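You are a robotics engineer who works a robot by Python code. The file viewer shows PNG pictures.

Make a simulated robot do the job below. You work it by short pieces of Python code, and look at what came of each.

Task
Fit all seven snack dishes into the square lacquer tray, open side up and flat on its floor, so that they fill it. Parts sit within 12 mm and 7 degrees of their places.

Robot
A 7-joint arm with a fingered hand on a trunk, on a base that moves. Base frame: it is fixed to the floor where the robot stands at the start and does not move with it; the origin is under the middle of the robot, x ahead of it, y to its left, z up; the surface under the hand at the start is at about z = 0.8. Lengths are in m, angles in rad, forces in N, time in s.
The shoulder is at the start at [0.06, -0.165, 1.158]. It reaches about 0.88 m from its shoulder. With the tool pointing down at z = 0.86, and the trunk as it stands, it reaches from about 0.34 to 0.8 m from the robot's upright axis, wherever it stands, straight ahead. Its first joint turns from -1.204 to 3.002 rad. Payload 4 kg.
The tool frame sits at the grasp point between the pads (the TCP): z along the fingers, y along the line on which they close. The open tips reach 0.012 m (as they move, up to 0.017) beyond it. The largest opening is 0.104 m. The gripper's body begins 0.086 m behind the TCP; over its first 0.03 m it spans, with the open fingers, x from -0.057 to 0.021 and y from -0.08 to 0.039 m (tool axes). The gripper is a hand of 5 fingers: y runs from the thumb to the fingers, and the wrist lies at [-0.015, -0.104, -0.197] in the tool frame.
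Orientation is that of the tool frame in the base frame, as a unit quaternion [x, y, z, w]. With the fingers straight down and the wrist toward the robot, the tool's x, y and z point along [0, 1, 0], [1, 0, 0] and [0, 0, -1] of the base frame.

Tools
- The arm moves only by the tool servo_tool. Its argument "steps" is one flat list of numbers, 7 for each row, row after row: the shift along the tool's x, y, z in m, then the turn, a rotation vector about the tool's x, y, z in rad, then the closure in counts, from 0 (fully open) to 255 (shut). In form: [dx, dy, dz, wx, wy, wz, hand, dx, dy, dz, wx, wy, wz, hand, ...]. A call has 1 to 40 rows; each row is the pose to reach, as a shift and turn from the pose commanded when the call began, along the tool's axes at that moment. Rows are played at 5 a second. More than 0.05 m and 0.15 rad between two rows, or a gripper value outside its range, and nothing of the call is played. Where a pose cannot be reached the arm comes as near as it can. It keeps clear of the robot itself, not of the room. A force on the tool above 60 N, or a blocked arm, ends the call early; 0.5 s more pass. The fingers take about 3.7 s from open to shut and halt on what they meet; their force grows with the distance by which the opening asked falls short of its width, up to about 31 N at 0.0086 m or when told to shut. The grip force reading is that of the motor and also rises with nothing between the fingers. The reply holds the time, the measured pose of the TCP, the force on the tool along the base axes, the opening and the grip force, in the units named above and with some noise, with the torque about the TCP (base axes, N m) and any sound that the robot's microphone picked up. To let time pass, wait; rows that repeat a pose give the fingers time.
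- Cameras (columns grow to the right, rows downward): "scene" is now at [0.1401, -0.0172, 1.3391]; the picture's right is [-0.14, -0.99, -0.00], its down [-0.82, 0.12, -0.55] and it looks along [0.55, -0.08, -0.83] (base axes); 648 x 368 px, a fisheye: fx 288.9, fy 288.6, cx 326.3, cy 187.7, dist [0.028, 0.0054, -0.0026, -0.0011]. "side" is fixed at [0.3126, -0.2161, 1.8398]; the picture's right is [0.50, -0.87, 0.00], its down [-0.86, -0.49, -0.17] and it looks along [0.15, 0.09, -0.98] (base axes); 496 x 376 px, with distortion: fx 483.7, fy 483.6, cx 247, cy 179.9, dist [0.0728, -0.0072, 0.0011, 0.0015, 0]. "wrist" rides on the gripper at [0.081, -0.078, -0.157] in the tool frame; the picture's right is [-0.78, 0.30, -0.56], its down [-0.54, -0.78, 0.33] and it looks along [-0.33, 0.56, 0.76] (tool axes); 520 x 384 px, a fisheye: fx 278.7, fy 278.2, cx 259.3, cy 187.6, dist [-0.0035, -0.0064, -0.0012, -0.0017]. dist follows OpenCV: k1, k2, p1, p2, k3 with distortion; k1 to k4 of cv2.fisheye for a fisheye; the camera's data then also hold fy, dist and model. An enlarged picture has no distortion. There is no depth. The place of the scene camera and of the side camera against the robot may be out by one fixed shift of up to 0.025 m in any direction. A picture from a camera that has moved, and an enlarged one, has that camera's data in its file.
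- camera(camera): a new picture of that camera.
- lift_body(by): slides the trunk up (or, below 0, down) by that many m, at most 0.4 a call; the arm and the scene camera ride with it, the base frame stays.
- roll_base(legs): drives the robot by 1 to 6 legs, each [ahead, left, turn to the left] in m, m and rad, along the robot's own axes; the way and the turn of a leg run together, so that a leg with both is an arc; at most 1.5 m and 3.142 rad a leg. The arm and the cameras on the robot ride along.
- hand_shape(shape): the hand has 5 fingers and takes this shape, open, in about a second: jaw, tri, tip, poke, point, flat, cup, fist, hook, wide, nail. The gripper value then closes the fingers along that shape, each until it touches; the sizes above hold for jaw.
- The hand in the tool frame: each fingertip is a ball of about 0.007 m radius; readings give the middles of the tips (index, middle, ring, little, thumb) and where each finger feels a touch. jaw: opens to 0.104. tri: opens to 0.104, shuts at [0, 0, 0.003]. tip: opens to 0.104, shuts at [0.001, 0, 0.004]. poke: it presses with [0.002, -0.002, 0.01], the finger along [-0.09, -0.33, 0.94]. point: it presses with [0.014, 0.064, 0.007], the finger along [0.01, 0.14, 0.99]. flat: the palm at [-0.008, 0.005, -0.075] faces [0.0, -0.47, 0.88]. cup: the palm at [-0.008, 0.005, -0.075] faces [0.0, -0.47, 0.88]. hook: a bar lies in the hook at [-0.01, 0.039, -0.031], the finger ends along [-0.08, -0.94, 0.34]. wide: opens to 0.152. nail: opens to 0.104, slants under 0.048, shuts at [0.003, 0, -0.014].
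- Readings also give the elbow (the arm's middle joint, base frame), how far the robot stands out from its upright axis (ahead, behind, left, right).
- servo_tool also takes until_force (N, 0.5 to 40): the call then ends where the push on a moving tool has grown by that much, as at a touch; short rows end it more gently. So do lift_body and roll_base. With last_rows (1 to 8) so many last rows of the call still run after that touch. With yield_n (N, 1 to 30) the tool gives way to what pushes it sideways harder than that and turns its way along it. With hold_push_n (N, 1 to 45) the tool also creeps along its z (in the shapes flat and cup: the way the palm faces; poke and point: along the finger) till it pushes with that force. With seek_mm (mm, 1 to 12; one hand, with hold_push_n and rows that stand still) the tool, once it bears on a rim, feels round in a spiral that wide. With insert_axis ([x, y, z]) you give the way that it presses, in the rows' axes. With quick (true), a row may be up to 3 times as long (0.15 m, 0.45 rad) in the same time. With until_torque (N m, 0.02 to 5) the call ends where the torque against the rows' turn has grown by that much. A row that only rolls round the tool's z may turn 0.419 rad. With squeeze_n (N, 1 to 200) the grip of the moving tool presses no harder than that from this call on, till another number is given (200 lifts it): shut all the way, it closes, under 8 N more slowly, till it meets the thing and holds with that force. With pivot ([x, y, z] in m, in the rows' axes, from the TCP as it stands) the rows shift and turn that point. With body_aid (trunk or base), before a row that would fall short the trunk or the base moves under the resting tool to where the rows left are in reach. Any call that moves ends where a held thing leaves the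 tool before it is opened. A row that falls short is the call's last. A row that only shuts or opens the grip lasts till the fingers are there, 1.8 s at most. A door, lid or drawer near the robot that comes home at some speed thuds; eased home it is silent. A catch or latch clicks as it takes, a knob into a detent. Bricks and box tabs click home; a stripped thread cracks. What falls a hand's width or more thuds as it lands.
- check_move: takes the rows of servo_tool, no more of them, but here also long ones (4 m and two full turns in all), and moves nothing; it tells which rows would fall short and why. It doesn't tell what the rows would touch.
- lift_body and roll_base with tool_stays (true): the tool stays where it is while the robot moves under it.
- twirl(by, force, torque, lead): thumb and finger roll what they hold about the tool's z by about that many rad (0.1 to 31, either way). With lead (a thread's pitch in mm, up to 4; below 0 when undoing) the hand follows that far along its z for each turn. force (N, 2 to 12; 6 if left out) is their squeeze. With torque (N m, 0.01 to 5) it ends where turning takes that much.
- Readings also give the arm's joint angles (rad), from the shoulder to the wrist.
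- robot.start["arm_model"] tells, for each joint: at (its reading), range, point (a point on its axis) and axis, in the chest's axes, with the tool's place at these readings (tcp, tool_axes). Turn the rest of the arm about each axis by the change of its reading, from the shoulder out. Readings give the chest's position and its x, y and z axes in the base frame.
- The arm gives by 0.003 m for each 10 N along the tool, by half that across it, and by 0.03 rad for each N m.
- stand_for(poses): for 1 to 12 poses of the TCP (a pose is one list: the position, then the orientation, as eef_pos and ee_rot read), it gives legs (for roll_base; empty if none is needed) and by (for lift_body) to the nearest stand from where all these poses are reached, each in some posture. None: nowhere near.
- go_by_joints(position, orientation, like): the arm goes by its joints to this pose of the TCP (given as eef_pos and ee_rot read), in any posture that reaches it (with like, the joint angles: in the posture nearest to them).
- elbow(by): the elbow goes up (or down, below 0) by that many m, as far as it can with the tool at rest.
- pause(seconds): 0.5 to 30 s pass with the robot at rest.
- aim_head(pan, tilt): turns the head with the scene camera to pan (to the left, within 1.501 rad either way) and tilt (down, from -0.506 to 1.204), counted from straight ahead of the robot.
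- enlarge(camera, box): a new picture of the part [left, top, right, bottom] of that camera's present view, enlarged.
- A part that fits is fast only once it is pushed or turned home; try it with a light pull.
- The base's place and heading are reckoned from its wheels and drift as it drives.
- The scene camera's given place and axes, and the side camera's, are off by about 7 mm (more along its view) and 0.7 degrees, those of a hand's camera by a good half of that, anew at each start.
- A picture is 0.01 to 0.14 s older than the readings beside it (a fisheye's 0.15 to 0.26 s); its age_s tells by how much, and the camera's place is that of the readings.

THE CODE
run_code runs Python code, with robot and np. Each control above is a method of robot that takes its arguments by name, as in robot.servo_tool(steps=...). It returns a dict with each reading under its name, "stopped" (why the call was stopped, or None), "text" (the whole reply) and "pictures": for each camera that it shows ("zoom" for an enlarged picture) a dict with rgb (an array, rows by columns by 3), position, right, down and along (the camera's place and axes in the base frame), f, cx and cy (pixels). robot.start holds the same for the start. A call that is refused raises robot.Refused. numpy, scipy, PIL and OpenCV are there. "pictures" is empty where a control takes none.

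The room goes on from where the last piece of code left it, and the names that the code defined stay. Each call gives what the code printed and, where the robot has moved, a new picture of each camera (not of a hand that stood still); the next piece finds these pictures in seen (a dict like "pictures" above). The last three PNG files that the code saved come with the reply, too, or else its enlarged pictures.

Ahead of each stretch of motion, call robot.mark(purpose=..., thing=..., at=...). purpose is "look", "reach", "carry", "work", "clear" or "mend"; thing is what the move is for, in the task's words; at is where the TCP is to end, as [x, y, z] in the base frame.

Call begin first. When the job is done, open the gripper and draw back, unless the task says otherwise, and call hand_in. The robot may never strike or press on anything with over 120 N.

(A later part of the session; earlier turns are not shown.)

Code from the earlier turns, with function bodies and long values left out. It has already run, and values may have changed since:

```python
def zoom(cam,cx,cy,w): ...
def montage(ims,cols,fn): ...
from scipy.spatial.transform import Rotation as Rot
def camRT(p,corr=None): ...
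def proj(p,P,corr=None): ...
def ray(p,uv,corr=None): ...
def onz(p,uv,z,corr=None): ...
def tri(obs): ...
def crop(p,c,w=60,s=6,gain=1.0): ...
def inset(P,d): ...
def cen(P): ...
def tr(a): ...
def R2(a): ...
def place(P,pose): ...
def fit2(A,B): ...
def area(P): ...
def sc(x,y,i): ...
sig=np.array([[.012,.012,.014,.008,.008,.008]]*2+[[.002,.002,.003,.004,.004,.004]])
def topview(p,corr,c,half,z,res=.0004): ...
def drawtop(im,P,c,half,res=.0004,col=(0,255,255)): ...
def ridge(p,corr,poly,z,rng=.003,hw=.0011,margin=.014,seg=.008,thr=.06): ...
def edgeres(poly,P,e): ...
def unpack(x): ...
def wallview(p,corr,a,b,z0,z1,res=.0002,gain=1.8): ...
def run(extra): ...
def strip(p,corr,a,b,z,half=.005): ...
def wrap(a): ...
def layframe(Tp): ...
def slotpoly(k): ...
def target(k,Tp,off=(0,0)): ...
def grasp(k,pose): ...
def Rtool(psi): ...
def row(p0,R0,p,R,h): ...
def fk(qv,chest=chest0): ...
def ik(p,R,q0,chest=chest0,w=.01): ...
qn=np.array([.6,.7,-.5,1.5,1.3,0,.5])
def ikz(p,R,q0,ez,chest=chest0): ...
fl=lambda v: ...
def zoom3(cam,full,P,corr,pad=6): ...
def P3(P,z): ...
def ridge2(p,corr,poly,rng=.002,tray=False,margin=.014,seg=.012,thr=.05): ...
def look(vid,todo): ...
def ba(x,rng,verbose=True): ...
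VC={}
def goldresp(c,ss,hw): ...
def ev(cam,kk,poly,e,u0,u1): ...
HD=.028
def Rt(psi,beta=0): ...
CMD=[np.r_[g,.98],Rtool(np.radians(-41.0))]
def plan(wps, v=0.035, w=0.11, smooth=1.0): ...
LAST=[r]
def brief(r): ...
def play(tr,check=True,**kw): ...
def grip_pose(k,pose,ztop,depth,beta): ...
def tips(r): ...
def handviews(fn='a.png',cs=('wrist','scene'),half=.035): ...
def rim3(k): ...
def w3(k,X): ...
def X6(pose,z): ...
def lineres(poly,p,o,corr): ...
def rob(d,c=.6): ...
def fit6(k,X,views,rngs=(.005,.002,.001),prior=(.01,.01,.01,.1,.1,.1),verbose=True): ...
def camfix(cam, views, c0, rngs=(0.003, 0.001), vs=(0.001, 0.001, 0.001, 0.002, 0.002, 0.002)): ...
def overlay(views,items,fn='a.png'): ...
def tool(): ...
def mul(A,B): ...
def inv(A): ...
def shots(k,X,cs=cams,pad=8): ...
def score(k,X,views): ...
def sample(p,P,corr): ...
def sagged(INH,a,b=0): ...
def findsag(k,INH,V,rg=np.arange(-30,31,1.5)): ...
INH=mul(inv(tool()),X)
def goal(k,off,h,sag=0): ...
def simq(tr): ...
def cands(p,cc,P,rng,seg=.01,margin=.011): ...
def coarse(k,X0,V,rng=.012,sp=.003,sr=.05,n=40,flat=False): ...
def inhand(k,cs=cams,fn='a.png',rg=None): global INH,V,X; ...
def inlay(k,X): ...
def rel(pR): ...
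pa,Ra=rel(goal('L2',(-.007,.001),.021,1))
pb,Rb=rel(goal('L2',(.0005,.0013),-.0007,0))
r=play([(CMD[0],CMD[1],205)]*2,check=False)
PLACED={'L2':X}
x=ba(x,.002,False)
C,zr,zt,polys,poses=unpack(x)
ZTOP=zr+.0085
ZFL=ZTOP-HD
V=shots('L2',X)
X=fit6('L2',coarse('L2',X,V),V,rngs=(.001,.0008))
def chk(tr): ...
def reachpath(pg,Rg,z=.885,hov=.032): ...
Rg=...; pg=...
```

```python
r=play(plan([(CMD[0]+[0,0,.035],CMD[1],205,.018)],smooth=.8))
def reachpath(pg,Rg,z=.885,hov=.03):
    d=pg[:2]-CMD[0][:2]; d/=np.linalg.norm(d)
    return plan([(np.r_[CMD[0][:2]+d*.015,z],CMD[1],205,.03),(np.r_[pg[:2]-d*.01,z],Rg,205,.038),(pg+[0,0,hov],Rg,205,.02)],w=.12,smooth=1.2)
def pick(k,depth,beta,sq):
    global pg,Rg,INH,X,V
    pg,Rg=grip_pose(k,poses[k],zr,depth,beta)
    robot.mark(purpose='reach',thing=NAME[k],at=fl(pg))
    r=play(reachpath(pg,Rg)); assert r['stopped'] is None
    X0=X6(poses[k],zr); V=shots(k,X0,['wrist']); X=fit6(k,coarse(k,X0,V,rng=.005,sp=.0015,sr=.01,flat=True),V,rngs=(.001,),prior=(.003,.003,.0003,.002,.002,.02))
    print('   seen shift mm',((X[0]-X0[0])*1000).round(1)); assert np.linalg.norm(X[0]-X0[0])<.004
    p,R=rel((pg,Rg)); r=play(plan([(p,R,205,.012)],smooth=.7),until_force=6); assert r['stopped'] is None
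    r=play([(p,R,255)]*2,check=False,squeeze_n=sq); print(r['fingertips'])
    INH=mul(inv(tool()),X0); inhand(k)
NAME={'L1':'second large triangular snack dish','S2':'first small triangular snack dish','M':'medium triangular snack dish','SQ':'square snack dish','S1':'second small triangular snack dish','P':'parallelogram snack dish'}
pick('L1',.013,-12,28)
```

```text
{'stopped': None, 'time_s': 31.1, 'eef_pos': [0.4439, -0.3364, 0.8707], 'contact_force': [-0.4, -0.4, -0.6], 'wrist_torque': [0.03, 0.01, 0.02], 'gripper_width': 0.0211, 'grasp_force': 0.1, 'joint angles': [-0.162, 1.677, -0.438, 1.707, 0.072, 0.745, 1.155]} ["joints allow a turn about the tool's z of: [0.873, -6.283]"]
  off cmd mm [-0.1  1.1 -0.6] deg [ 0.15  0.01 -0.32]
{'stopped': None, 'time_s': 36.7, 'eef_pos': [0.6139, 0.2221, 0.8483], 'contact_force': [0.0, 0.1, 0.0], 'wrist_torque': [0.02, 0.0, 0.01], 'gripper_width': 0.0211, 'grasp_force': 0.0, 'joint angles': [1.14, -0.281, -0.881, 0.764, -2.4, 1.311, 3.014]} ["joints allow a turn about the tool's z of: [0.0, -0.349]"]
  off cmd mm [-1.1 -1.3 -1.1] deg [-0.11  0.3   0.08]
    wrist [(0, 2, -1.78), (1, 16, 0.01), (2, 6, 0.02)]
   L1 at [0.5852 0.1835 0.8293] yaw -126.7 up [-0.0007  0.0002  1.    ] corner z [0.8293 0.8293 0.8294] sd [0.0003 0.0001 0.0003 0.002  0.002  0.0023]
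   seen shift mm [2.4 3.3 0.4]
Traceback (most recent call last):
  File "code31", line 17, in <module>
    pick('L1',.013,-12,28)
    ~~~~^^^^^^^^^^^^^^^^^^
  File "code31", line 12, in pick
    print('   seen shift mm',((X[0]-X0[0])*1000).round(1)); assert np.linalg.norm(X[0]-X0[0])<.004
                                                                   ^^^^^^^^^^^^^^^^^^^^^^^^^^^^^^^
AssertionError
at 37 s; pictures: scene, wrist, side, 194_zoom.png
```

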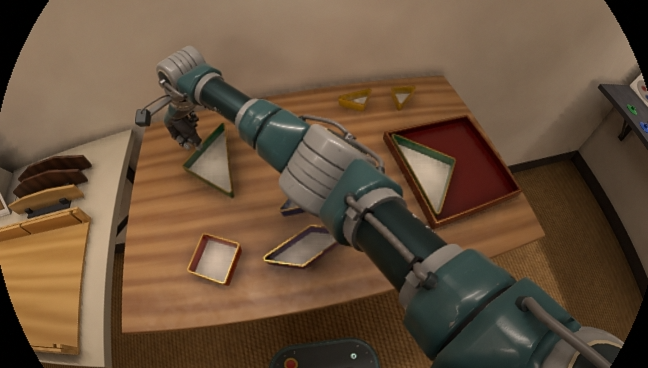

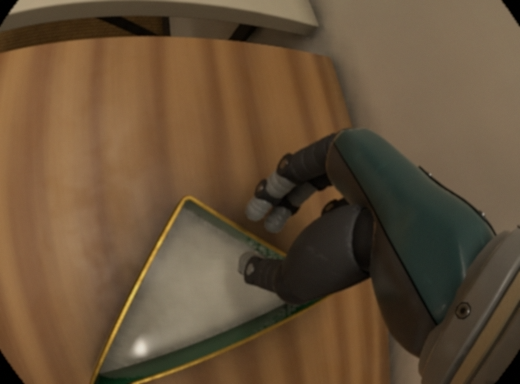

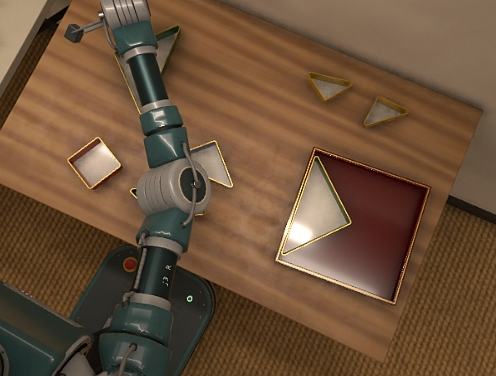

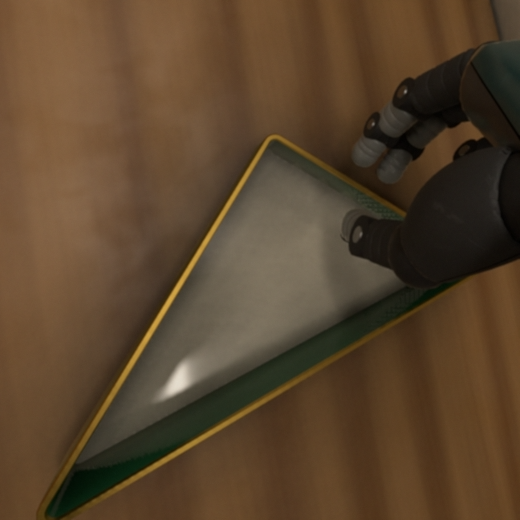

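```python
look(5,{'wrist':['L1'],'scene':['L1','SQ','T'],'side':['T']})
VC[5,2]=np.zeros(6)
x=ba(x,.006,False); x=ba(x,.002,False); C,zr,zt,polys,poses=unpack(x); S,ins,TS=x[20:23]; print(C,x[18:23]); ZTOP=zr+.0085; ZFL=ZTOP-HD
for k,v in sorted(VC.items()): print(k,v)
X0=X6(poses['L1'],zr); V=shots('L1',X0,['wrist']); X=fit6('L1',coarse('L1',X0,V),V,rngs=(.001,)); print(X[0]-X0[0]); overlay(V,[(w3('L1',X0),(0,255,255))],'b.png')
handviews()
print(LAST[0]['text'])
pf=dict(seen['side']); pf.pop('model'); print('table far edge',onz(pf,[(483,110),(215,1)],.8,C[0]))
g1,a1=grasp('L1',target('L1',poses['T']))
print(chk([(np.r_[g1,.9],Rt(a1,np.radians(-22)),200)]))
```

```text
[[ 0.0109  0.0002  0.0076 -0.0053 -0.0045  0.0134]
 [ 0.0098 -0.0033  0.0133 -0.0184 -0.0051  0.0046]
 [-0.0035  0.0025  0.0093 -0.0007  0.0011  0.0037]] [0.8269 0.8266 0.2406 0.0023 0.2484]
(0, 1) [-0.     -0.0001 -0.0001 -0.0002 -0.      0.    ]
(0, 2) [ 0.      0.0003 -0.0002 -0.0008  0.0006 -0.0002]
(1, 1) [ 0.0001  0.     -0.      0.0001 -0.0002  0.0002]
(1, 2) [ 0.0002 -0.0005  0.0002  0.0012 -0.0001  0.0005]
(2, 1) [-0.0001  0.      0.0001 -0.     -0.0002 -0.0002]
(2, 2) [-0.0005  0.0005 -0.0001 -0.0003 -0.001  -0.0005]
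(3, 1) [ 0.0001 -0.      0.     -0.0001  0.0002  0.0002]
(3, 2) [ 0.0003 -0.0005 -0.      0.0001  0.0003 -0.0003]
(4, 2) [ 0.      0.0001  0.0001 -0.0002  0.0005  0.0006]
(5, 1) [-0.0001  0.      0.0001 -0.0001  0.     -0.0001]
(5, 2) [-0.0002  0.0001  0.0001 -0.     -0.0004 -0.0001]
    wrist [(0, 8, 0.0), (1, 16, 0.01), (2, 6, -0.02)]
   L1 at [0.5813 0.1838 0.8295] yaw -126.83 up [-0.0044  0.0085  1.    ] corner z [0.8288 0.8295 0.8302] sd [0.0014 0.0009 0.002  0.0882 0.0108 0.0113]
[-0.0021  0.0012  0.0026]
time_s: 36.7
eef_pos: [0.6139, 0.2221, 0.8483]
ee_rot: [0.312, 0.944, -0.101, -0.035]
contact_force: [0.0, 0.1, 0.0]
wrist_torque: [0.02, 0.0, 0.01]
gripper_width: 0.0211
grasp_force: 0.0
shape: tri
fingertips: [[0.0091, 0.0178, 0.004], [-0.0099, 0.0179, 0.004], [-0.0248, -0.0073, -0.0555], [-0.0365, -0.0081, -0.0616], [-0.0005, -0.0195, 0.0033]]
joint angles: [1.14, -0.281, -0.881, 0.764, -2.4, 1.311, 3.014]
elbow: [0.3584, -0.0566, 1.0259]
joints allow a turn about the tool's z of: [0.0, -0.349]
trunk travel left (down, up): [-0.644, 0.266]
robot x, y, heading: [-0.0029, 0.0004, 0.0]
stands out: [0.688, 0.24, 0.279, 0.24]
chest position: [0.0041, -0.0, 1.1495]
chest axes: [[1.0, 0.0, -0.0033], [0.0, 1.0, 0.0001], [0.0033, -0.0001, 1.0]]
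head pan, tilt: [-0.145, 0.983]
table far edge [[ 0.8586 -0.5147  0.8   ]
 [ 0.7998  0.1341  0.8   ]]
would fall short: row 1 (row 1: joint 5, 7 at its end (1 is at the shoulder); short by 0.573 m and 1.379 rad; another posture of the arm reaches the last pose; with body_aid the robot looks for a place from which the rows are in reach)
at 37 s; pictures: scene, wrist, side, b.png, a.png
```

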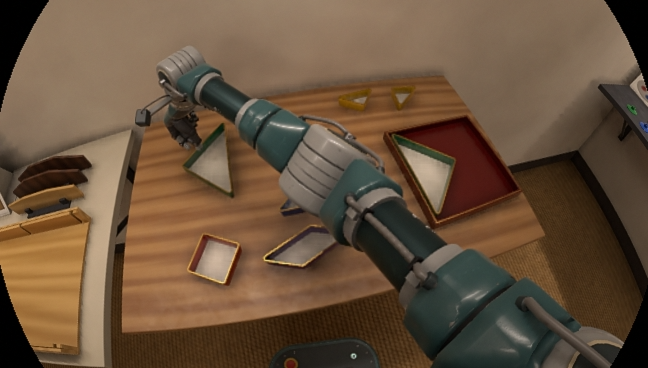

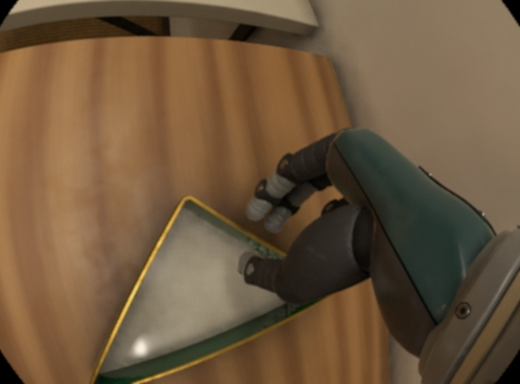

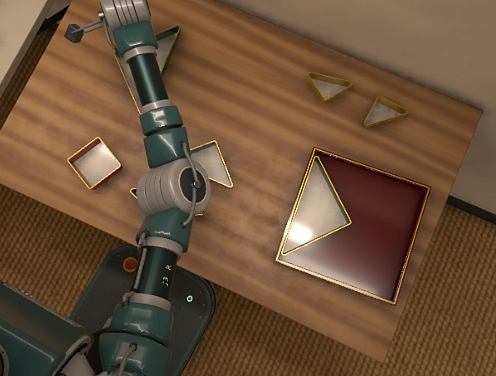

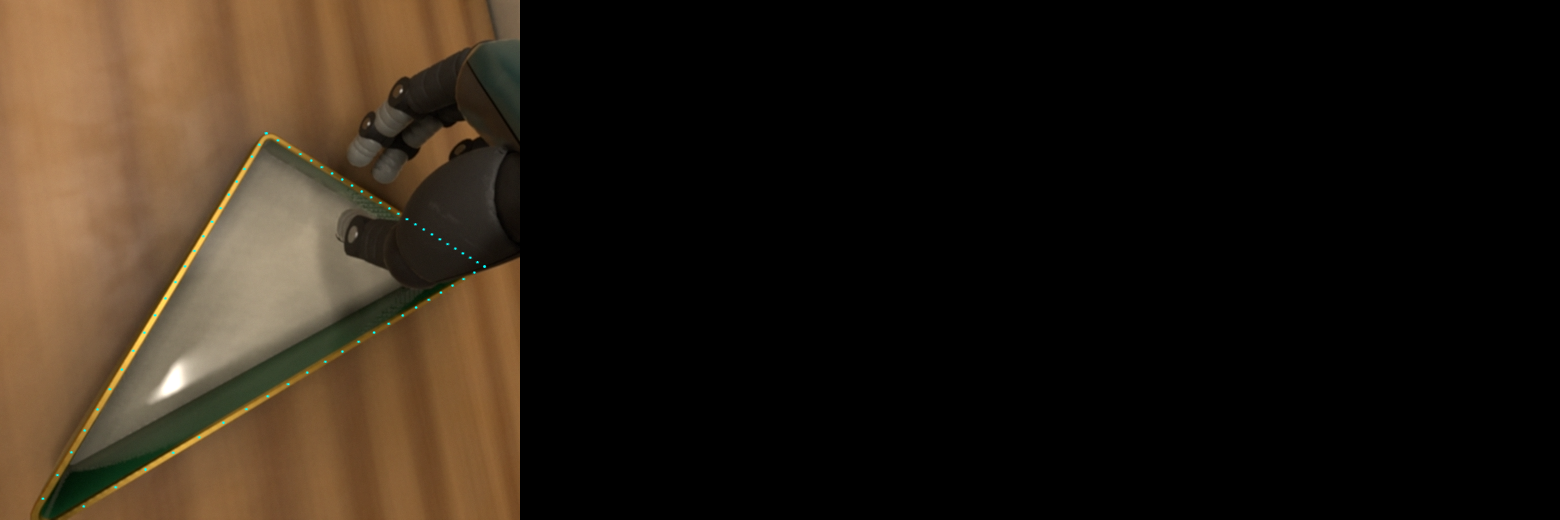

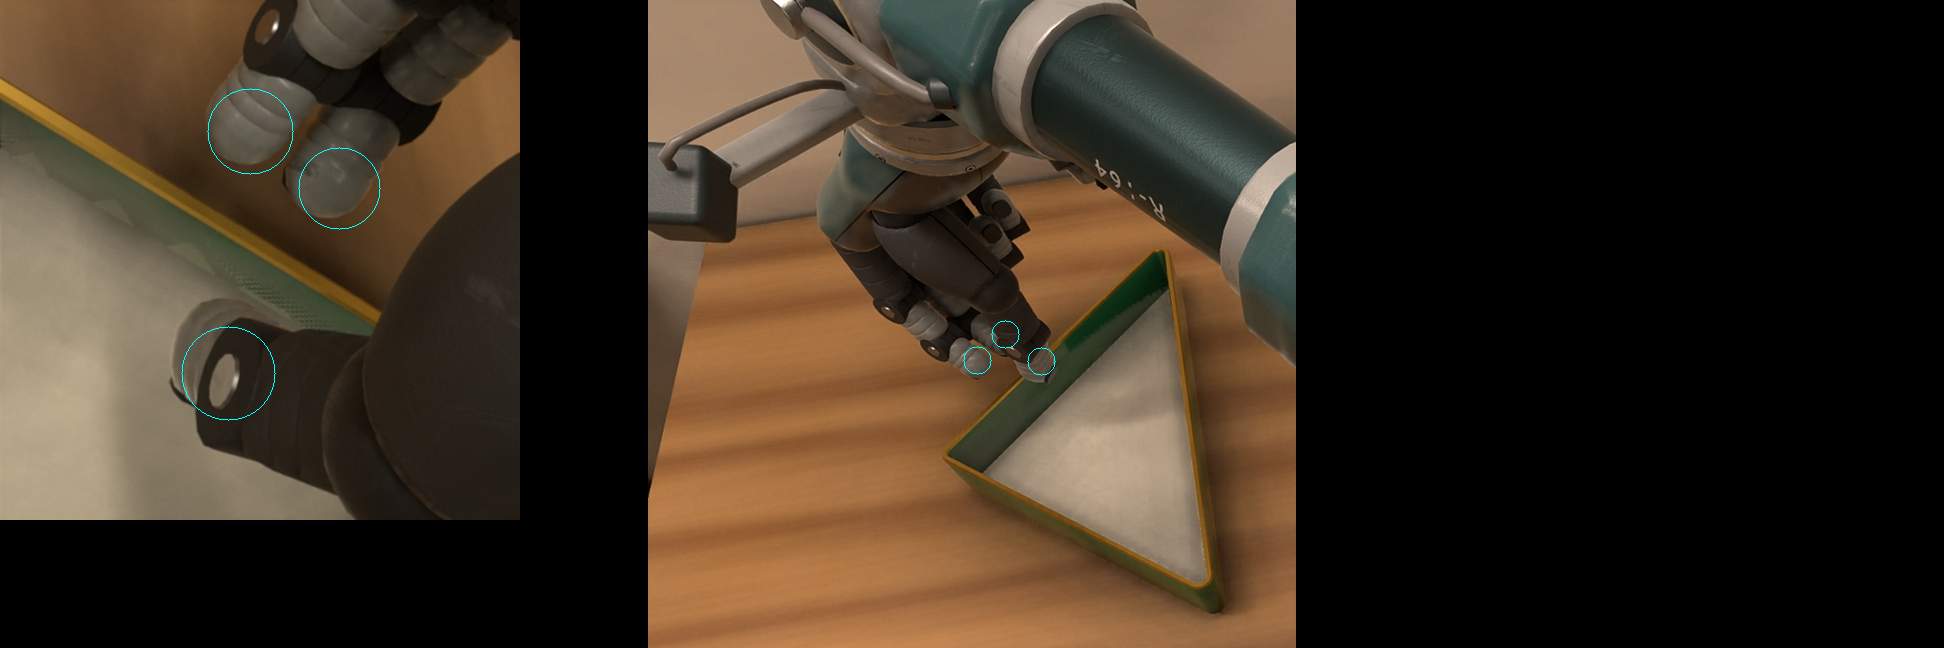

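```python
ch=np.array(LAST[0]['chest position']); qc=np.array(LAST[0]['joint angles'])
HP=np.array([[0,0,.012],[0,.05,-.04],[.1,-.078,-.157],[.1,-.1,-.19],[-.058,0,-.06],[0,-.07,-.08]])
def wallx(y): return .805-.09*y
res_=[]
for A_,bA,B_,bB in [((.50,.10,.94),10,(.54,.16,.93),10),((.52,.14,.93),20,(.55,.18,.92),20),((.5,.15,.93),20,(.52,.2,.92),20),((.48,.12,.93),15,(.56,.2,.92),15),((.48,.05,.93),15,(.56,.2,.92),15)]:
    g0,a0=grasp('L1',poses['L1'])
    qa,e1,_=ik(np.array(A_),Rt(a0,np.radians(bA)),qc,ch); qb,e2=ikz(np.array(B_),Rt(a0,np.radians(bB)),qn,1.08,ch)
    m=[]
    for u in np.linspace(0,1,21):
        p,R,pt=fk(qa+(qb-qa)*u,ch); H=HP@R.T+p; m.append([(wallx(H[:,1])-H[:,0]).min(),H[:,2].min(),np.linalg.norm(p-(np.array(A_)*(1-u)+np.array(B_)*u))])
    m=np.array(m); print(A_,B_,qa.round(2),qb.round(2),round(e1+e2,4),'wall',m[:,0].min().round(3),'z',m[:,1].min().round(3),'dev',m[:,2].max().round(3))
    t_=plan([(CMD[0]+[-.01,-.01,.03],CMD[1],205,.02),(np.array(A_),Rt(a0,np.radians(bA)),205)]); print('   ',chk(t_)); res_.append((t_,B_,bB,qb))
```

```text
(0.5, 0.1, 0.94) (0.54, 0.16, 0.93) [ 0.56 -0.06 -0.41  1.98 -2.63  1.7   2.95] [ 1.35  0.37 -1.43  1.74  0.99 -0.93  0.53] 0.0 wall 0.204 z 0.918 dev 0.327
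    every row is in reach
(0.52, 0.14, 0.93) (0.55, 0.18, 0.92) [ 0.51 -0.04 -0.48  1.93 -2.62  1.41  2.95] [ 1.35  0.39 -1.54  1.75  0.77 -0.69  0.72] 0.0 wall 0.209 z 0.909 dev 0.288
    every row is in reach
(0.5, 0.15, 0.93) (0.52, 0.2, 0.92) [ 0.46 -0.08 -0.49  1.98 -2.68  1.44  2.95] [ 1.36  0.35 -1.57  1.82  0.67 -0.76  0.85] 0.0 wall 0.237 z 0.909 dev 0.301
    every row is in reach
(0.48, 0.12, 0.93) (0.56, 0.2, 0.92) [ 0.45 -0.07 -0.45  2.06 -2.68  1.6   2.95] [ 1.36  0.28 -1.5   1.63  0.91 -0.78  0.6 ] 0.0 wall 0.194 z 0.908 dev 0.316
    every row is in reach
(0.48, 0.05, 0.93) (0.56, 0.2, 0.92) [ 0.44  0.12 -0.35  2.14 -2.48  1.6   2.95] [ 1.36  0.28 -1.5   1.63  0.91 -0.78  0.6 ] 0.0 wall 0.194 z 0.908 dev 0.312
    every row is in reach
at 37 s; pictures: scene, wrist, side
```

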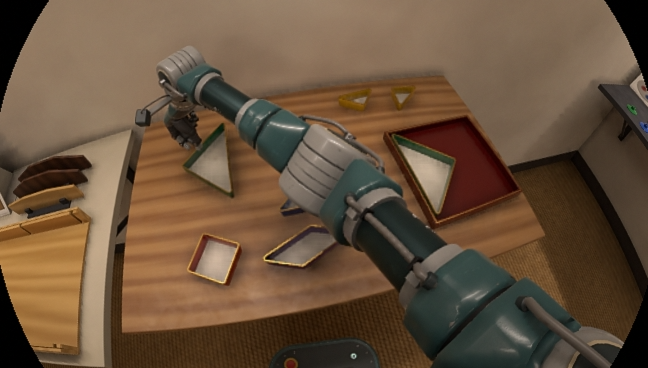

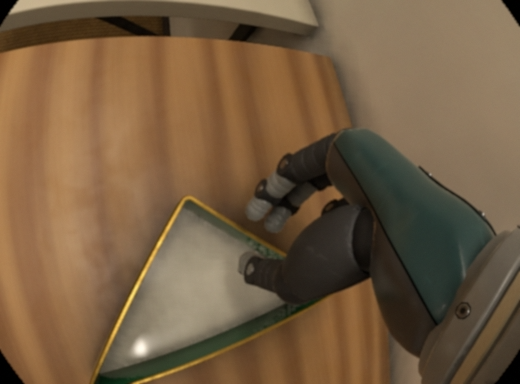

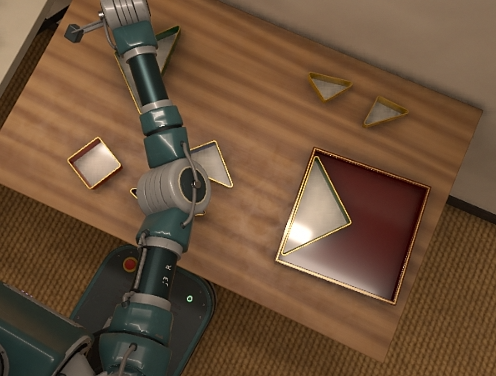

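```python
def jpath(qa,qb):
    A_=fk(qa,ch)[0];B_=fk(qb,ch)[0]; m=[]
    for u in np.linspace(0,1,15):
        p,R,pt=fk(qa+(qb-qa)*u,ch); H=HP@R.T+p; s_=np.clip((p-A_)@(B_-A_)/((B_-A_)@(B_-A_)+1e-9),0,1)
        m.append([(wallx(H[:,1])-H[:,0]).min(),H[:,2].min(),np.linalg.norm(p-A_-s_*(B_-A_)),pt[3:,2].min()])
    m=np.array(m); return m[:,0].min().round(3),m[:,1].min().round(3),m[:,2].max().round(3),m[:,3].min().round(3)
out=[]
for A_ in [(.53,.2,.93),(.55,.12,.93),(.55,.26,.93)]:
  for psA in [54,75,95]:
    for bA in [25,40]:
        qa=qc
        for u in [.33,.66,1]:
            qa,e1,_=ik(CMD[0]*(1-u)+np.array(A_)*u,Rt(a0*(1-u)+np.radians(psA)*u,np.radians(-12*(1-u)+bA*u)),qa,ch)
        for B_,bB in [((.56,.2,.92),15),((.56,.2,.92),30)]:
            qb,e2=ikz(np.array(B_),Rt(a0,np.radians(bB)),qn,1.08,ch)
            out.append((jpath(qa,qb),A_,psA,bA,bB,qa.round(2),round(e1+e2,4)))
for o in sorted(out,key=lambda o:o[0][2])[:22]: print(fl(o[0]),*o[1:])
```

```text
[0.19, 0.91, 0.168, 0.89] (0.55, 0.26, 0.93) 75 40 30 [ 0.65 -0.06 -0.62  1.47 -2.    0.9   2.43] 0.0
[0.173, 0.91, 0.181, 0.961] (0.55, 0.26, 0.93) 95 25 30 [ 0.93 -0.14 -0.62  1.13 -1.83  1.29  2.21] 0.0
[0.173, 0.91, 0.185, 0.93] (0.55, 0.26, 0.93) 95 40 30 [ 0.8  -0.15 -0.5   1.13 -1.69  1.23  2.02] 0.0
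[0.204, 0.91, 0.193, 0.868] (0.53, 0.2, 0.93) 75 40 30 [ 0.55  0.04 -0.52  1.66 -1.98  1.01  2.44] 0.0
[0.186, 0.91, 0.195, 0.916] (0.55, 0.26, 0.93) 75 25 30 [ 0.75 -0.15 -0.6   1.43 -2.24  1.17  2.61] 0.0
[0.199, 0.91, 0.196, 0.904] (0.53, 0.2, 0.93) 95 40 30 [ 0.71 -0.01 -0.48  1.34 -1.64  1.28  2.09] 0.0
[0.174, 0.908, 0.196, 0.89] (0.55, 0.26, 0.93) 75 40 15 [ 0.65 -0.06 -0.62  1.47 -2.    0.9   2.43] 0.0
[0.199, 0.91, 0.198, 0.932] (0.53, 0.2, 0.93) 95 25 30 [ 0.83 -0.01 -0.58  1.36 -1.81  1.37  2.28] 0.0
[0.203, 0.91, 0.198, 0.873] (0.55, 0.12, 0.93) 75 40 30 [ 0.55  0.18 -0.43  1.66 -1.79  1.07  2.34] 0.0
[0.186, 0.91, 0.203, 0.933] (0.55, 0.12, 0.93) 95 25 30 [ 0.83  0.13 -0.51  1.38 -1.7   1.45  2.2 ] 0.0
[0.186, 0.91, 0.205, 0.907] (0.55, 0.12, 0.93) 95 40 30 [ 0.72  0.11 -0.39  1.34 -1.54  1.4   2.03] 0.0
[0.204, 0.91, 0.207, 0.897] (0.53, 0.2, 0.93) 75 25 30 [ 0.69  0.01 -0.59  1.63 -2.16  1.22  2.65] 0.0
[0.204, 0.91, 0.211, 0.856] (0.55, 0.26, 0.93) 54 40 30 [ 0.42 -0.22 -0.56  1.68 -2.67  0.86  2.79] 0.0
[0.182, 0.908, 0.219, 0.868] (0.53, 0.2, 0.93) 75 40 15 [ 0.55  0.04 -0.52  1.66 -1.98  1.01  2.44] 0.0
[0.198, 0.91, 0.222, 0.894] (0.55, 0.12, 0.93) 75 25 30 [ 0.66  0.12 -0.45  1.66 -2.03  1.31  2.53] 0.0
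[0.189, 0.908, 0.225, 0.856] (0.55, 0.26, 0.93) 54 40 15 [ 0.42 -0.22 -0.56  1.68 -2.67  0.86  2.79] 0.0
[0.175, 0.908, 0.226, 0.873] (0.55, 0.12, 0.93) 75 40 15 [ 0.55  0.18 -0.43  1.66 -1.79  1.07  2.34] 0.0
[0.156, 0.908, 0.229, 0.961] (0.55, 0.26, 0.93) 95 25 15 [ 0.93 -0.14 -0.62  1.13 -1.83  1.29  2.21] 0.0
[0.176, 0.908, 0.23, 0.916] (0.55, 0.26, 0.93) 75 25 15 [ 0.75 -0.15 -0.6   1.43 -2.24  1.17  2.61] 0.0
[0.153, 0.908, 0.23, 0.93] (0.55, 0.26, 0.93) 95 40 15 [ 0.8  -0.15 -0.5   1.13 -1.69  1.23  2.02] 0.0
[0.204, 0.91, 0.231, 0.884] (0.55, 0.26, 0.93) 54 25 30 [ 0.56 -0.28 -0.56  1.62 -2.78  1.17  2.92] 0.0
[0.204, 0.91, 0.236, 0.837] (0.53, 0.2, 0.93) 54 40 30 [ 0.33 -0.12 -0.48  1.87 -2.58  0.95  2.74] 0.0
at 37 s; pictures: none, as the robot has not moved
```

```python
B_=np.array([.56,.2,.925]); RB=Rt(a0,np.radians(30)); qb,_=ikz(B_,RB,qn,1.06,ch); print(qb)
robot.mark(purpose='mend',thing='unwind the wrist to carry the second large triangular snack dish',at=fl(B_))
r=play(plan([(CMD[0]+[-.008,0,.035],Rt(a0+.05,np.radians(-9)),205,.02),(np.array([.55,.26,.94]),Rt(np.radians(93),np.radians(25)),205)],w=.12))
r=robot.go_by_joints(position=fl(B_),orientation=fl(Rot.from_matrix(RB).as_quat()),like=fl(qb)); LAST[0]=r; brief(r); CMD[:]=[B_,RB]
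```

```text
[ 1.2882  0.3803 -1.5444  1.7393  0.4826 -0.5578  0.9126]
{'stopped': None, 'time_s': 39.5, 'eef_pos': [0.5506, 0.2586, 0.9427], 'contact_force': [-0.1, 0.1, 1.0], 'wrist_torque': [0.01, -0.01, -0.02], 'gripper_width': 0.0211, 'grasp_force': 0.0, 'joint angles': [1.044, -0.024, -0.876, 1.168, -1.62, 1.101, 2.309]} ["joints allow a turn about the tool's z of: [0.698, -0.873]"]
  off cmd mm [ 0.6 -1.4  2.7] deg [ 0.07 -0.08  0.03]
{'stopped': None, 'time_s': 43.6, 'eef_pos': [0.5598, 0.2, 0.9257], 'contact_force': [0.7, -0.8, -1.3], 'wrist_torque': [-0.02, -0.02, 0.01], 'gripper_width': 0.0211, 'grasp_force': 0.0, 'joint angles': [1.255, 0.365, -1.503, 1.733, 0.492, -0.578, 0.867]} []
at 44 s; pictures: scene, wrist, side
```

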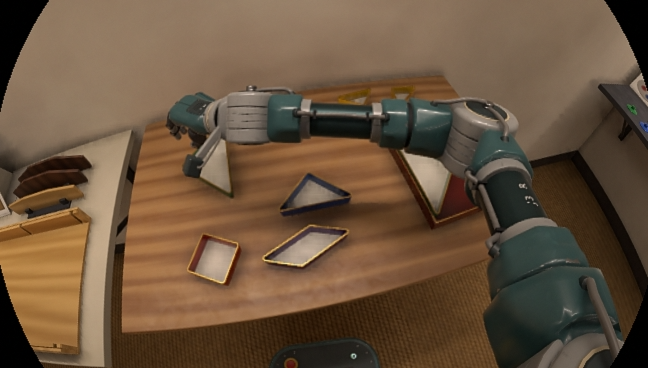

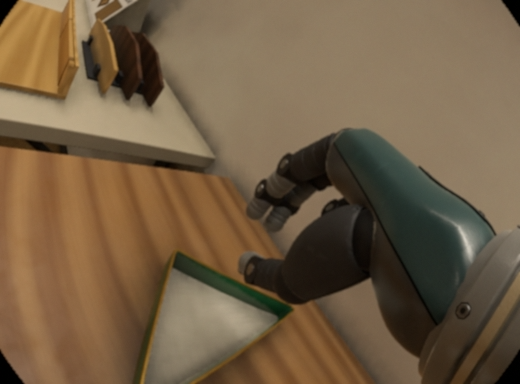

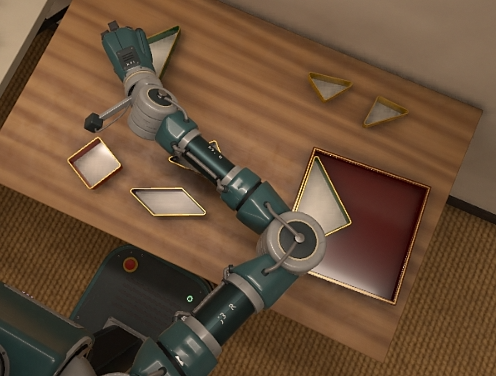

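```python
look(6,{'wrist':['L1']}); x=ba(x,.003,False); x=ba(x,.001,False); C,zr,zt,polys,poses=unpack(x); S,ins,TS=x[20:23]; print(C,x[18:23],VC[6,2],VC[5,2]); ZTOP=zr+.0085; ZFL=ZTOP-HD
pg,Rg=grip_pose('L1',poses['L1'],zr,.013,-10); g1,a1=grasp('L1',target('L1',poses['T']))
t_=plan([(pg+[0,0,.055],Rg,205,.025),(pg+[0,0,.028],Rg,205,.02)],w=.12)
c=chk(t_+[(pg,Rg,205),(pg+[-.01,-.015,.06],Rt(a0,np.radians(-20)),255),(np.r_[g1,.9],Rt(a1,np.radians(-26)),255),(np.r_[g1,.83],Rt(a1,np.radians(-26)),255)]); print(c)
assert c.startswith('every')
def pick(k,depth,beta,sq,path=None):
    global pg,Rg,INH,X,V
    pg,Rg=grip_pose(k,poses[k],zr,depth,beta)
    robot.mark(purpose='reach',thing=NAME[k],at=fl(pg))
    r=play(path or reachpath(pg,Rg)); assert r['stopped'] is None
    X0=X6(poses[k],zr); V=shots(k,X0,['wrist']); X=fit6(k,coarse(k,X0,V,rng=.005,sp=.0015,sr=.01,flat=True),V,rngs=(.001,),prior=(.003,.003,.0003,.002,.002,.02))
    print('   seen shift mm',((X[0]-X0[0])*1000).round(1)); assert np.linalg.norm(X[0]-X0[0])<.004
    p,R=rel((pg,Rg)); r=play(plan([(p,R,205,.012)],smooth=.7),until_force=6); assert r['stopped'] is None
    r=play([(p,R,255)],check=False,squeeze_n=sq); print(r['fingertips'])
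    INH=mul(inv(tool()),X0); inhand(k)
pick('L1',.013,-10,28,t_)
```

```text
[[ 0.011   0.0003  0.0087 -0.0053 -0.0045  0.0128]
 [ 0.0101 -0.0029  0.0141 -0.0184 -0.0055  0.0041]
 [-0.0038  0.0028  0.0098 -0.0002  0.001   0.0032]] [0.8263 0.826  0.2405 0.0023 0.2483] [ 0.0003 -0.0001  0.      0.0004  0.0002 -0.0003] [-0.0003  0.0001  0.0001 -0.0001 -0.0005  0.    ]
every row is in reach
{'stopped': None, 'time_s': 46.8, 'eef_pos': [0.6165, 0.2245, 0.8449], 'contact_force': [-0.4, -0.2, 0.0], 'wrist_torque': [0.01, -0.04, 0.0], 'gripper_width': 0.0211, 'grasp_force': 0.1, 'joint angles': [1.433, -0.162, -1.641, 0.806, 1.477, -0.967, 0.054]} ["joints allow a turn about the tool's z of: [1.047, -0.349]"]
  off cmd mm [ 0.9 -1.2  0.2] deg [ 0.03 -0.18  0.21]
    wrist [(0, 2, -2.01), (1, 14, -0.02), (2, 6, -0.05)]
   L1 at [0.581  0.1816 0.8273] yaw -126.9 up [-0.0006  0.0007  1.    ] corner z [0.8273 0.8273 0.8274] sd [0.0003 0.0002 0.0003 0.002  0.002  0.0025]
   seen shift mm [-2.2 -0.9  1.1]
{'stopped': None, 'time_s': 48.3, 'eef_pos': [0.6147, 0.2259, 0.8178], 'contact_force': [-1.0, 0.8, 0.2], 'wrist_torque': [0.01, 0.0, 0.0], 'gripper_width': 0.0211, 'grasp_force': 0.0, 'joint angles': [1.382, -0.178, -1.649, 0.766, 1.45, -0.932, 0.045]} ["joints allow a turn about the tool's z of: [1.047, -0.349]"]
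  off cmd mm [ 0.1 -1.   1.3] deg [ 0.15 -0.07 -0.08]
{'stopped': None, 'time_s': 49.6, 'eef_pos': [0.6146, 0.226, 0.818], 'contact_force': [0.8, -0.1, 0.6], 'wrist_torque': [0.02, -0.02, 0.03], 'gripper_width': 0.0, 'grasp_force': 27.6, 'joint angles': [1.382, -0.178, -1.649, 0.766, 1.45, -0.932, 0.047]} ['mean force: [0.08, 0.29, 0.21]', 'touch: [[0.0094, 0.0008, 0.0052], [-0.0087, 0.001, 0.0042], -, -, [0.0005, -0.0034, 0.0023]]', "joints allow a turn about the tool's z of: [1.047, -0.349]"]
  off cmd mm [-0.  -0.9  1.5] deg [ 0.15 -0.07 -0.08]
[[0.0091, 0.0053, 0.0036], [-0.0083, 0.0061, 0.0043], [-0.0248, -0.0071, -0.0573], [-0.0367, -0.0081, -0.0627], [-0.0007, -0.0072, 0.003]]
    side [(0, 11, -0.07), (1, 11, 0.03), (2, 3, -0.26)]
    scene [(0, 11, 0.06), (1, 17, -0.04), (2, 6, 0.04)]
    wrist [(0, 9, -0.05), (1, 12, 0.02), (2, 0, 1.39)]
   L1 at [0.5824 0.1816 0.8266] yaw -126.89 up [-0.0029  0.0002  1.    ] corner z [0.8266 0.8263 0.827 ] sd [0.0002 0.0001 0.0002 0.0048 0.0025 0.0011]
   turned in hand [-0.0931 -0.1263  0.0957] tcp in dish [-0.0537 -0.001  -0.0083] [-0.0548 -0.0009 -0.0087]
at 50 s; pictures: scene, wrist, side, a.png
```

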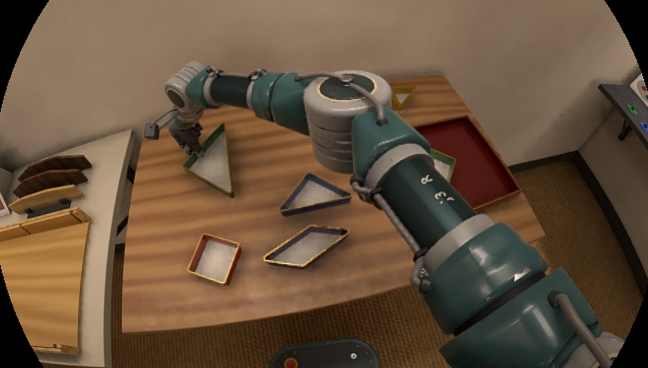

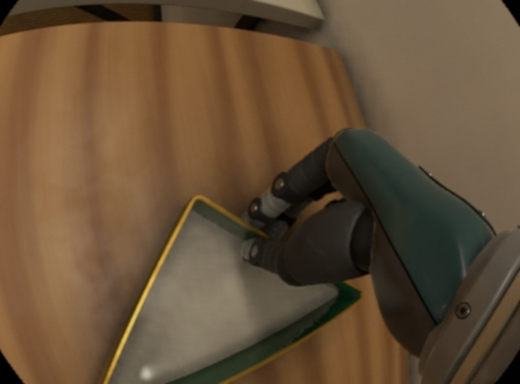

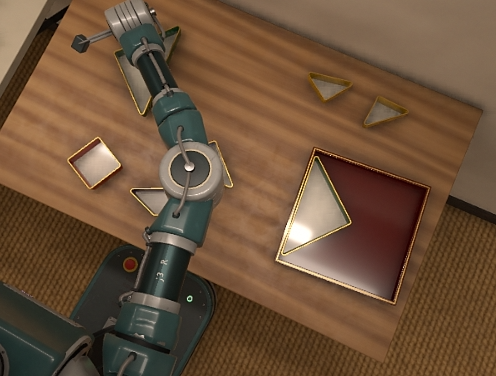

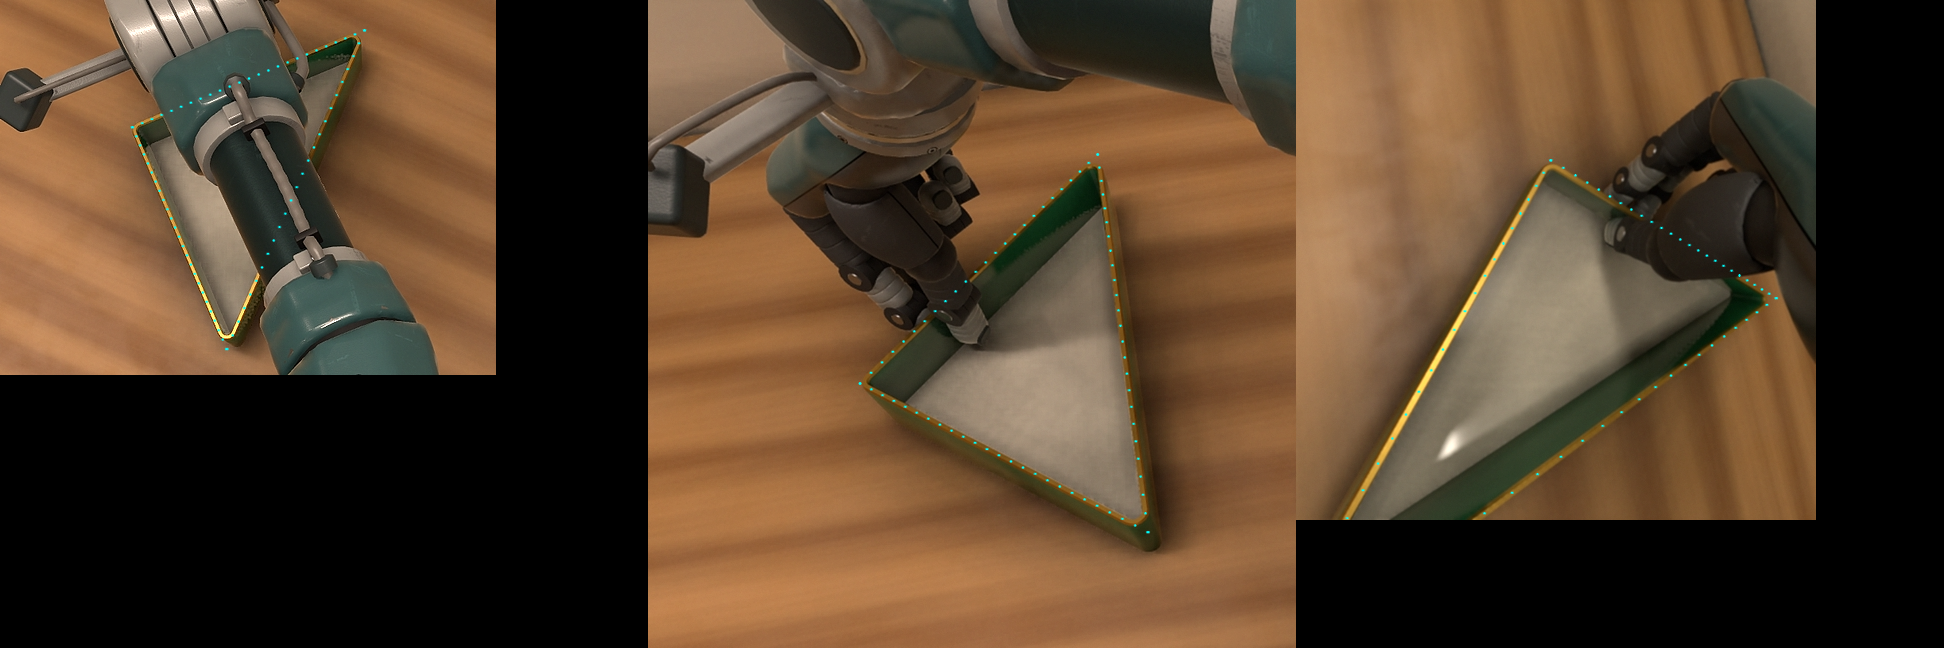

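```python
robot.mark(purpose='carry',thing=NAME['L1'],at=fl(np.r_[g1,.827]))
p=CMD[0].copy()
r=play(plan([(p+[0,0,.012],CMD[1],255,.008),(p+[-.003,-.005,.04],Rt(a0,np.radians(-13)),255,.015),(p+[-.015,-.035,.075],Rt(a0-.05,np.radians(-18)),255,.015)])); print(r['fingertips'])
inhand('L1',rg=np.arange(-27,6,1.5))
```

```text
{'stopped': None, 'time_s': 51.8, 'eef_pos': [0.6008, 0.1912, 0.891], 'contact_force': [0.6, 0.4, -1.4], 'wrist_torque': [0.11, -0.05, 0.01], 'gripper_width': 0.0, 'grasp_force': 28.7, 'joint angles': [1.525, -0.119, -1.623, 0.878, 1.524, -1.175, 0.131]} ['touch: [[0.0081, 0.001, 0.0043], [-0.0095, 0.0012, 0.0054], -, -, [-0.0005, -0.0033, 0.0015]]', "joints allow a turn about the tool's z of: [1.047, -0.524]"]
  off cmd mm [ 1.2 -0.7 -0.5] deg [ 0.08  0.18 -0.1 ]
[[0.0079, 0.0055, 0.004], [-0.0088, 0.0051, 0.0044], [-0.0257, -0.0038, -0.0652], [-0.0373, -0.0066, -0.0709], [-0.0007, -0.0072, 0.003]]
   sag -6.0 13.18
    side [(0, 11, 0.15), (1, 1, 0.41), (2, 0, -0.97)]
    scene [(0, 11, 0.01), (1, 17, -0.05), (2, 8, -0.01)]
    wrist [(0, 9, -0.26), (1, 13, -0.03), (2, 4, 0.04)]
   L1 at [0.5661 0.1482 0.902 ] yaw -130.36 up [0.0343 0.0369 0.9987] corner z [0.8994 0.9075 0.899 ] sd [0.0002 0.0001 0.0002 0.0043 0.0023 0.0012]
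   turned in hand [-5.11    0.4298  0.713 ] tcp in dish [-0.0548 -0.0009 -0.0087] [-0.0558 -0.0014 -0.0082]
at 52 s; pictures: scene, wrist, side, a.png
```

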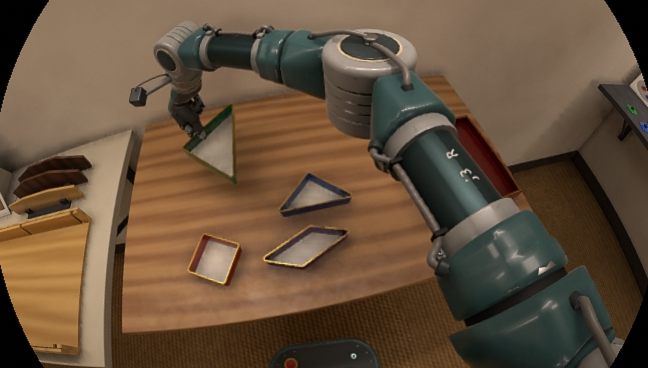

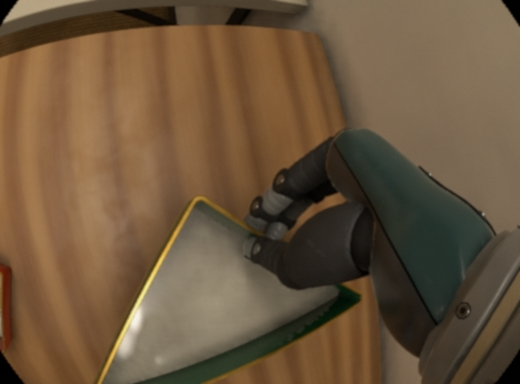

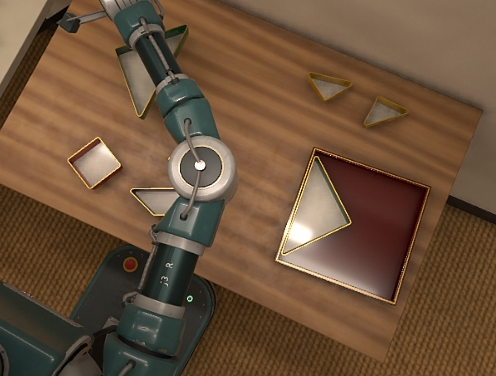

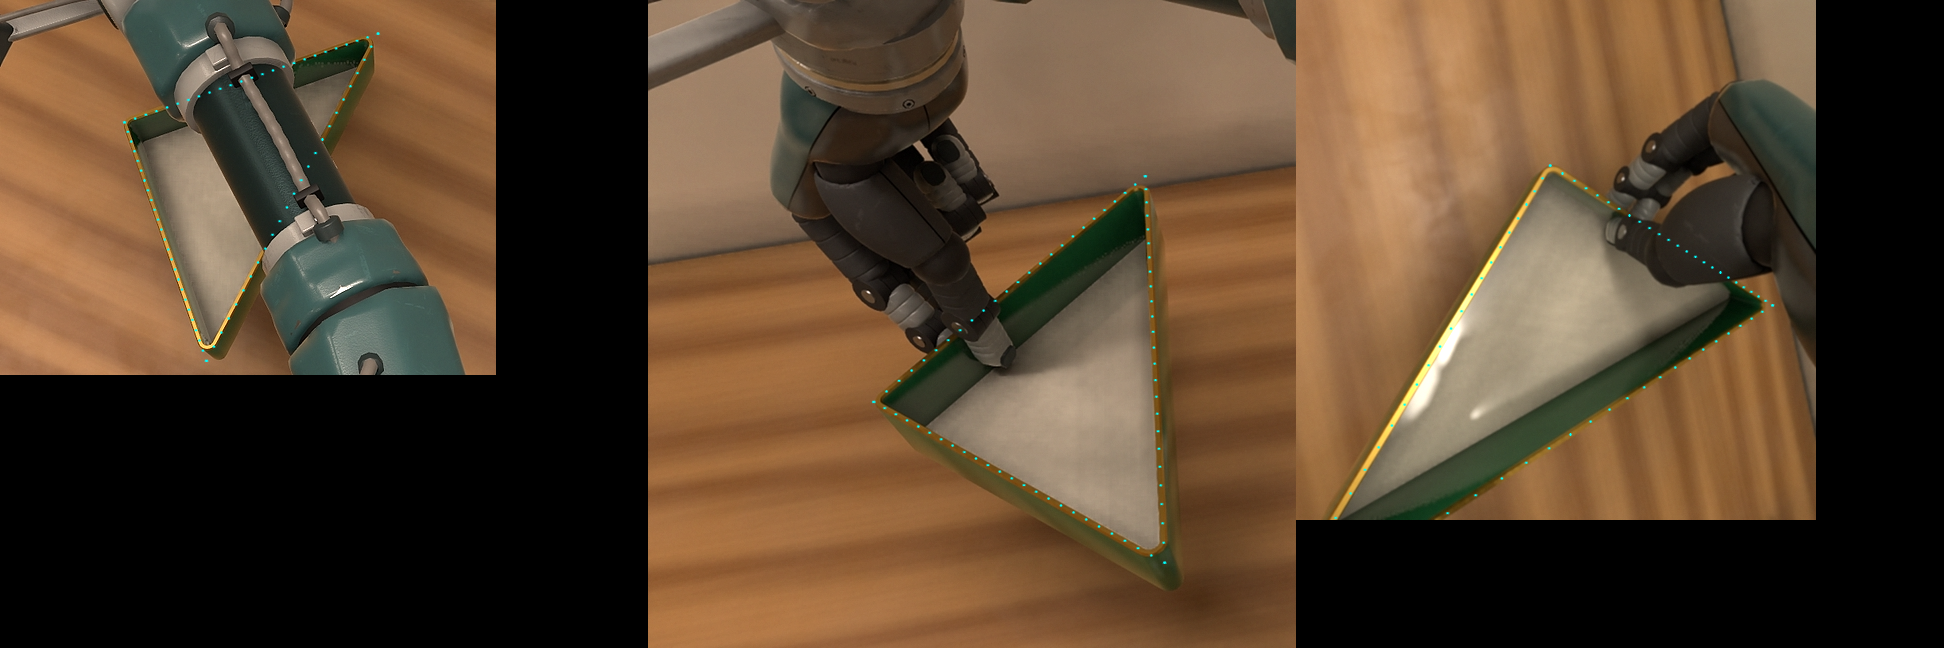

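```python
def carrypath(k,off,h=.036,hc=.055,v=.026):
    p1,R1=goal(k,off,hc); p2,R2_=goal(k,off,h)
    return plan([(p1,R1,255,v),(p2,R2_,255,.012)],w=.1,smooth=1.4)
tr_=carrypath('L1',(-.007,-.003)); print(len(tr_),chk(tr_)); simq(tr_[1::2])
print([round(float(w3('L1',mul(a[:2],INH))[:,2].min()-HD-ZTOP),3) for a in tr_])
```

```text
29 every row is in reach
1 [ 1.53 -0.03 -1.63  1.    1.5  -1.17  0.22] 0.0 [ 0.4  -0.13  1.13]
2 [ 1.55  0.13 -1.66  1.22  1.44 -1.17  0.41] 0.0 [ 0.4  -0.18  1.14]
3 [ 1.56  0.28 -1.68  1.41  1.39 -1.17  0.58] 0.0 [ 0.39 -0.24  1.14]
4 [ 1.57  0.42 -1.7   1.56  1.34 -1.18  0.71] 0.0 [ 0.38 -0.28  1.15]
5 [ 1.59  0.56 -1.72  1.68  1.31 -1.19  0.83] 0.0 [ 0.36 -0.33  1.15]
6 [ 1.6   0.7  -1.74  1.78  1.27 -1.2   0.92] 0.0 [ 0.33 -0.36  1.15]
7 [ 1.61  0.83 -1.76  1.86  1.25 -1.21  0.98] 0.0 [ 0.31 -0.4   1.16]
8 [ 1.63  0.96 -1.78  1.91  1.23 -1.21  1.03] 0.0 [ 0.27 -0.43  1.16]
9 [ 1.64  1.09 -1.81  1.94  1.21 -1.21  1.06] 0.0 [ 0.24 -0.45  1.16]
10 [ 1.66  1.21 -1.82  1.95  1.2  -1.21  1.08] 0.0 [ 0.2  -0.47  1.16]
11 [ 1.67  1.32 -1.84  1.93  1.2  -1.21  1.08] 0.0 [ 0.17 -0.48  1.16]
12 [ 1.69  1.41 -1.85  1.9   1.2  -1.21  1.07] 0.0 [ 0.14 -0.49  1.15]
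13 [ 1.68  1.47 -1.86  1.85  1.2  -1.2   1.07] 0.0 [ 0.12 -0.5   1.15]
14 [ 1.65  1.48 -1.86  1.83  1.18 -1.17  1.08] 0.0 [ 0.11 -0.5   1.15]
[0.037, 0.037, 0.036, 0.036, 0.035, 0.035, 0.034, 0.034, 0.033, 0.033, 0.033, 0.032, 0.032, 0.031, 0.031, 0.031, 0.03, 0.03, 0.029, 0.029, 0.029, 0.028, 0.028, 0.028, 0.027, 0.022, 0.016, 0.01, 0.008]
at 52 s; pictures: scene, wrist, side
```

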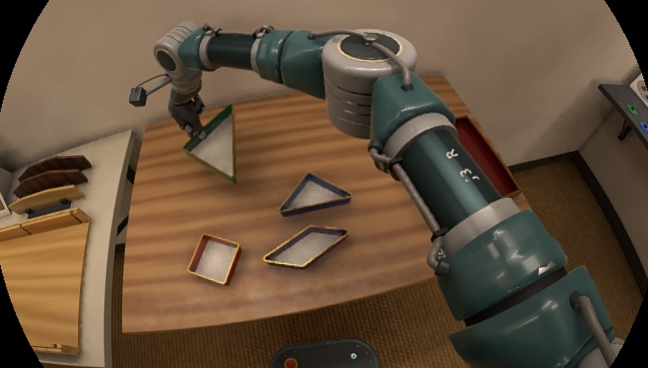

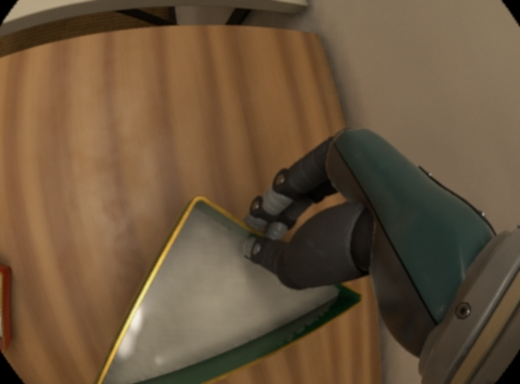

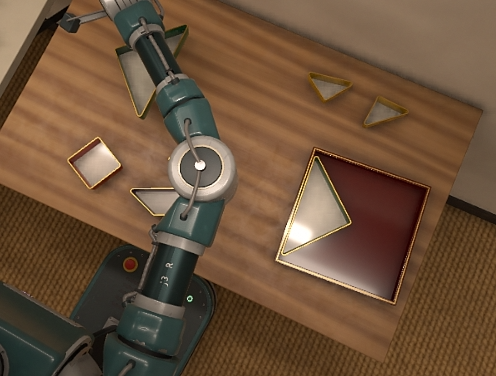

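```python
r=play(tr_,check=False); print(r['fingertips'],r['elbow'])
inhand('L1'); inlay('L1',X)
```

```text
{'stopped': None, 'time_s': 58.7, 'eef_pos': [0.4623, -0.4218, 0.863], 'contact_force': [0.0, 0.6, -1.5], 'wrist_torque': [-0.08, -0.11, 0.02], 'gripper_width': 0.0, 'grasp_force': 28.1, 'joint angles': [1.566, 1.473, -1.766, 1.852, 1.164, -1.182, 1.096]} ['touch: [[0.0105, -0.0003, 0.0054], [-0.0101, 0.0006, 0.0051], -, -, [-0.0004, -0.0031, 0.002]]', "joints allow a turn about the tool's z of: [2.618, -3.316]"]
  off cmd mm [-0.5  0.6  0.4] deg [-0.09 -0.13  0.25]
[[0.0095, 0.0042, 0.0036], [-0.0088, 0.0051, 0.0044], [-0.0257, -0.0038, -0.0652], [-0.0373, -0.0066, -0.0709], [-0.001, -0.0076, 0.0028]] [0.1128, -0.5022, 1.1462]
    side [(0, 11, -0.05), (1, 9, 0.23), (2, 2, -0.21)]
    scene [(0, 11, -0.04), (1, 17, -0.06), (2, 3, 0.54)]
    wrist [(0, 0, 0.74), (1, 12, -0.13), (2, 2, -0.09)]
   L1 at [ 0.4131 -0.3938  0.8707] yaw 147.52 up [-0.0221 -0.0006  0.9998] corner z [0.8723 0.8694 0.8703] sd [0.0001 0.0002 0.0003 0.004  0.0061 0.0013]
   turned in hand [-0.8777 -0.1021 -3.1439] tcp in dish [-0.0558 -0.0014 -0.0082] [-0.0564 -0.0027 -0.0088]
   L1 offset mm [-9.2  1.1] yaw 3.31 corner heights mm [37.6 34.6 35.6]
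at 59 s; pictures: scene, wrist, side, a.png
```

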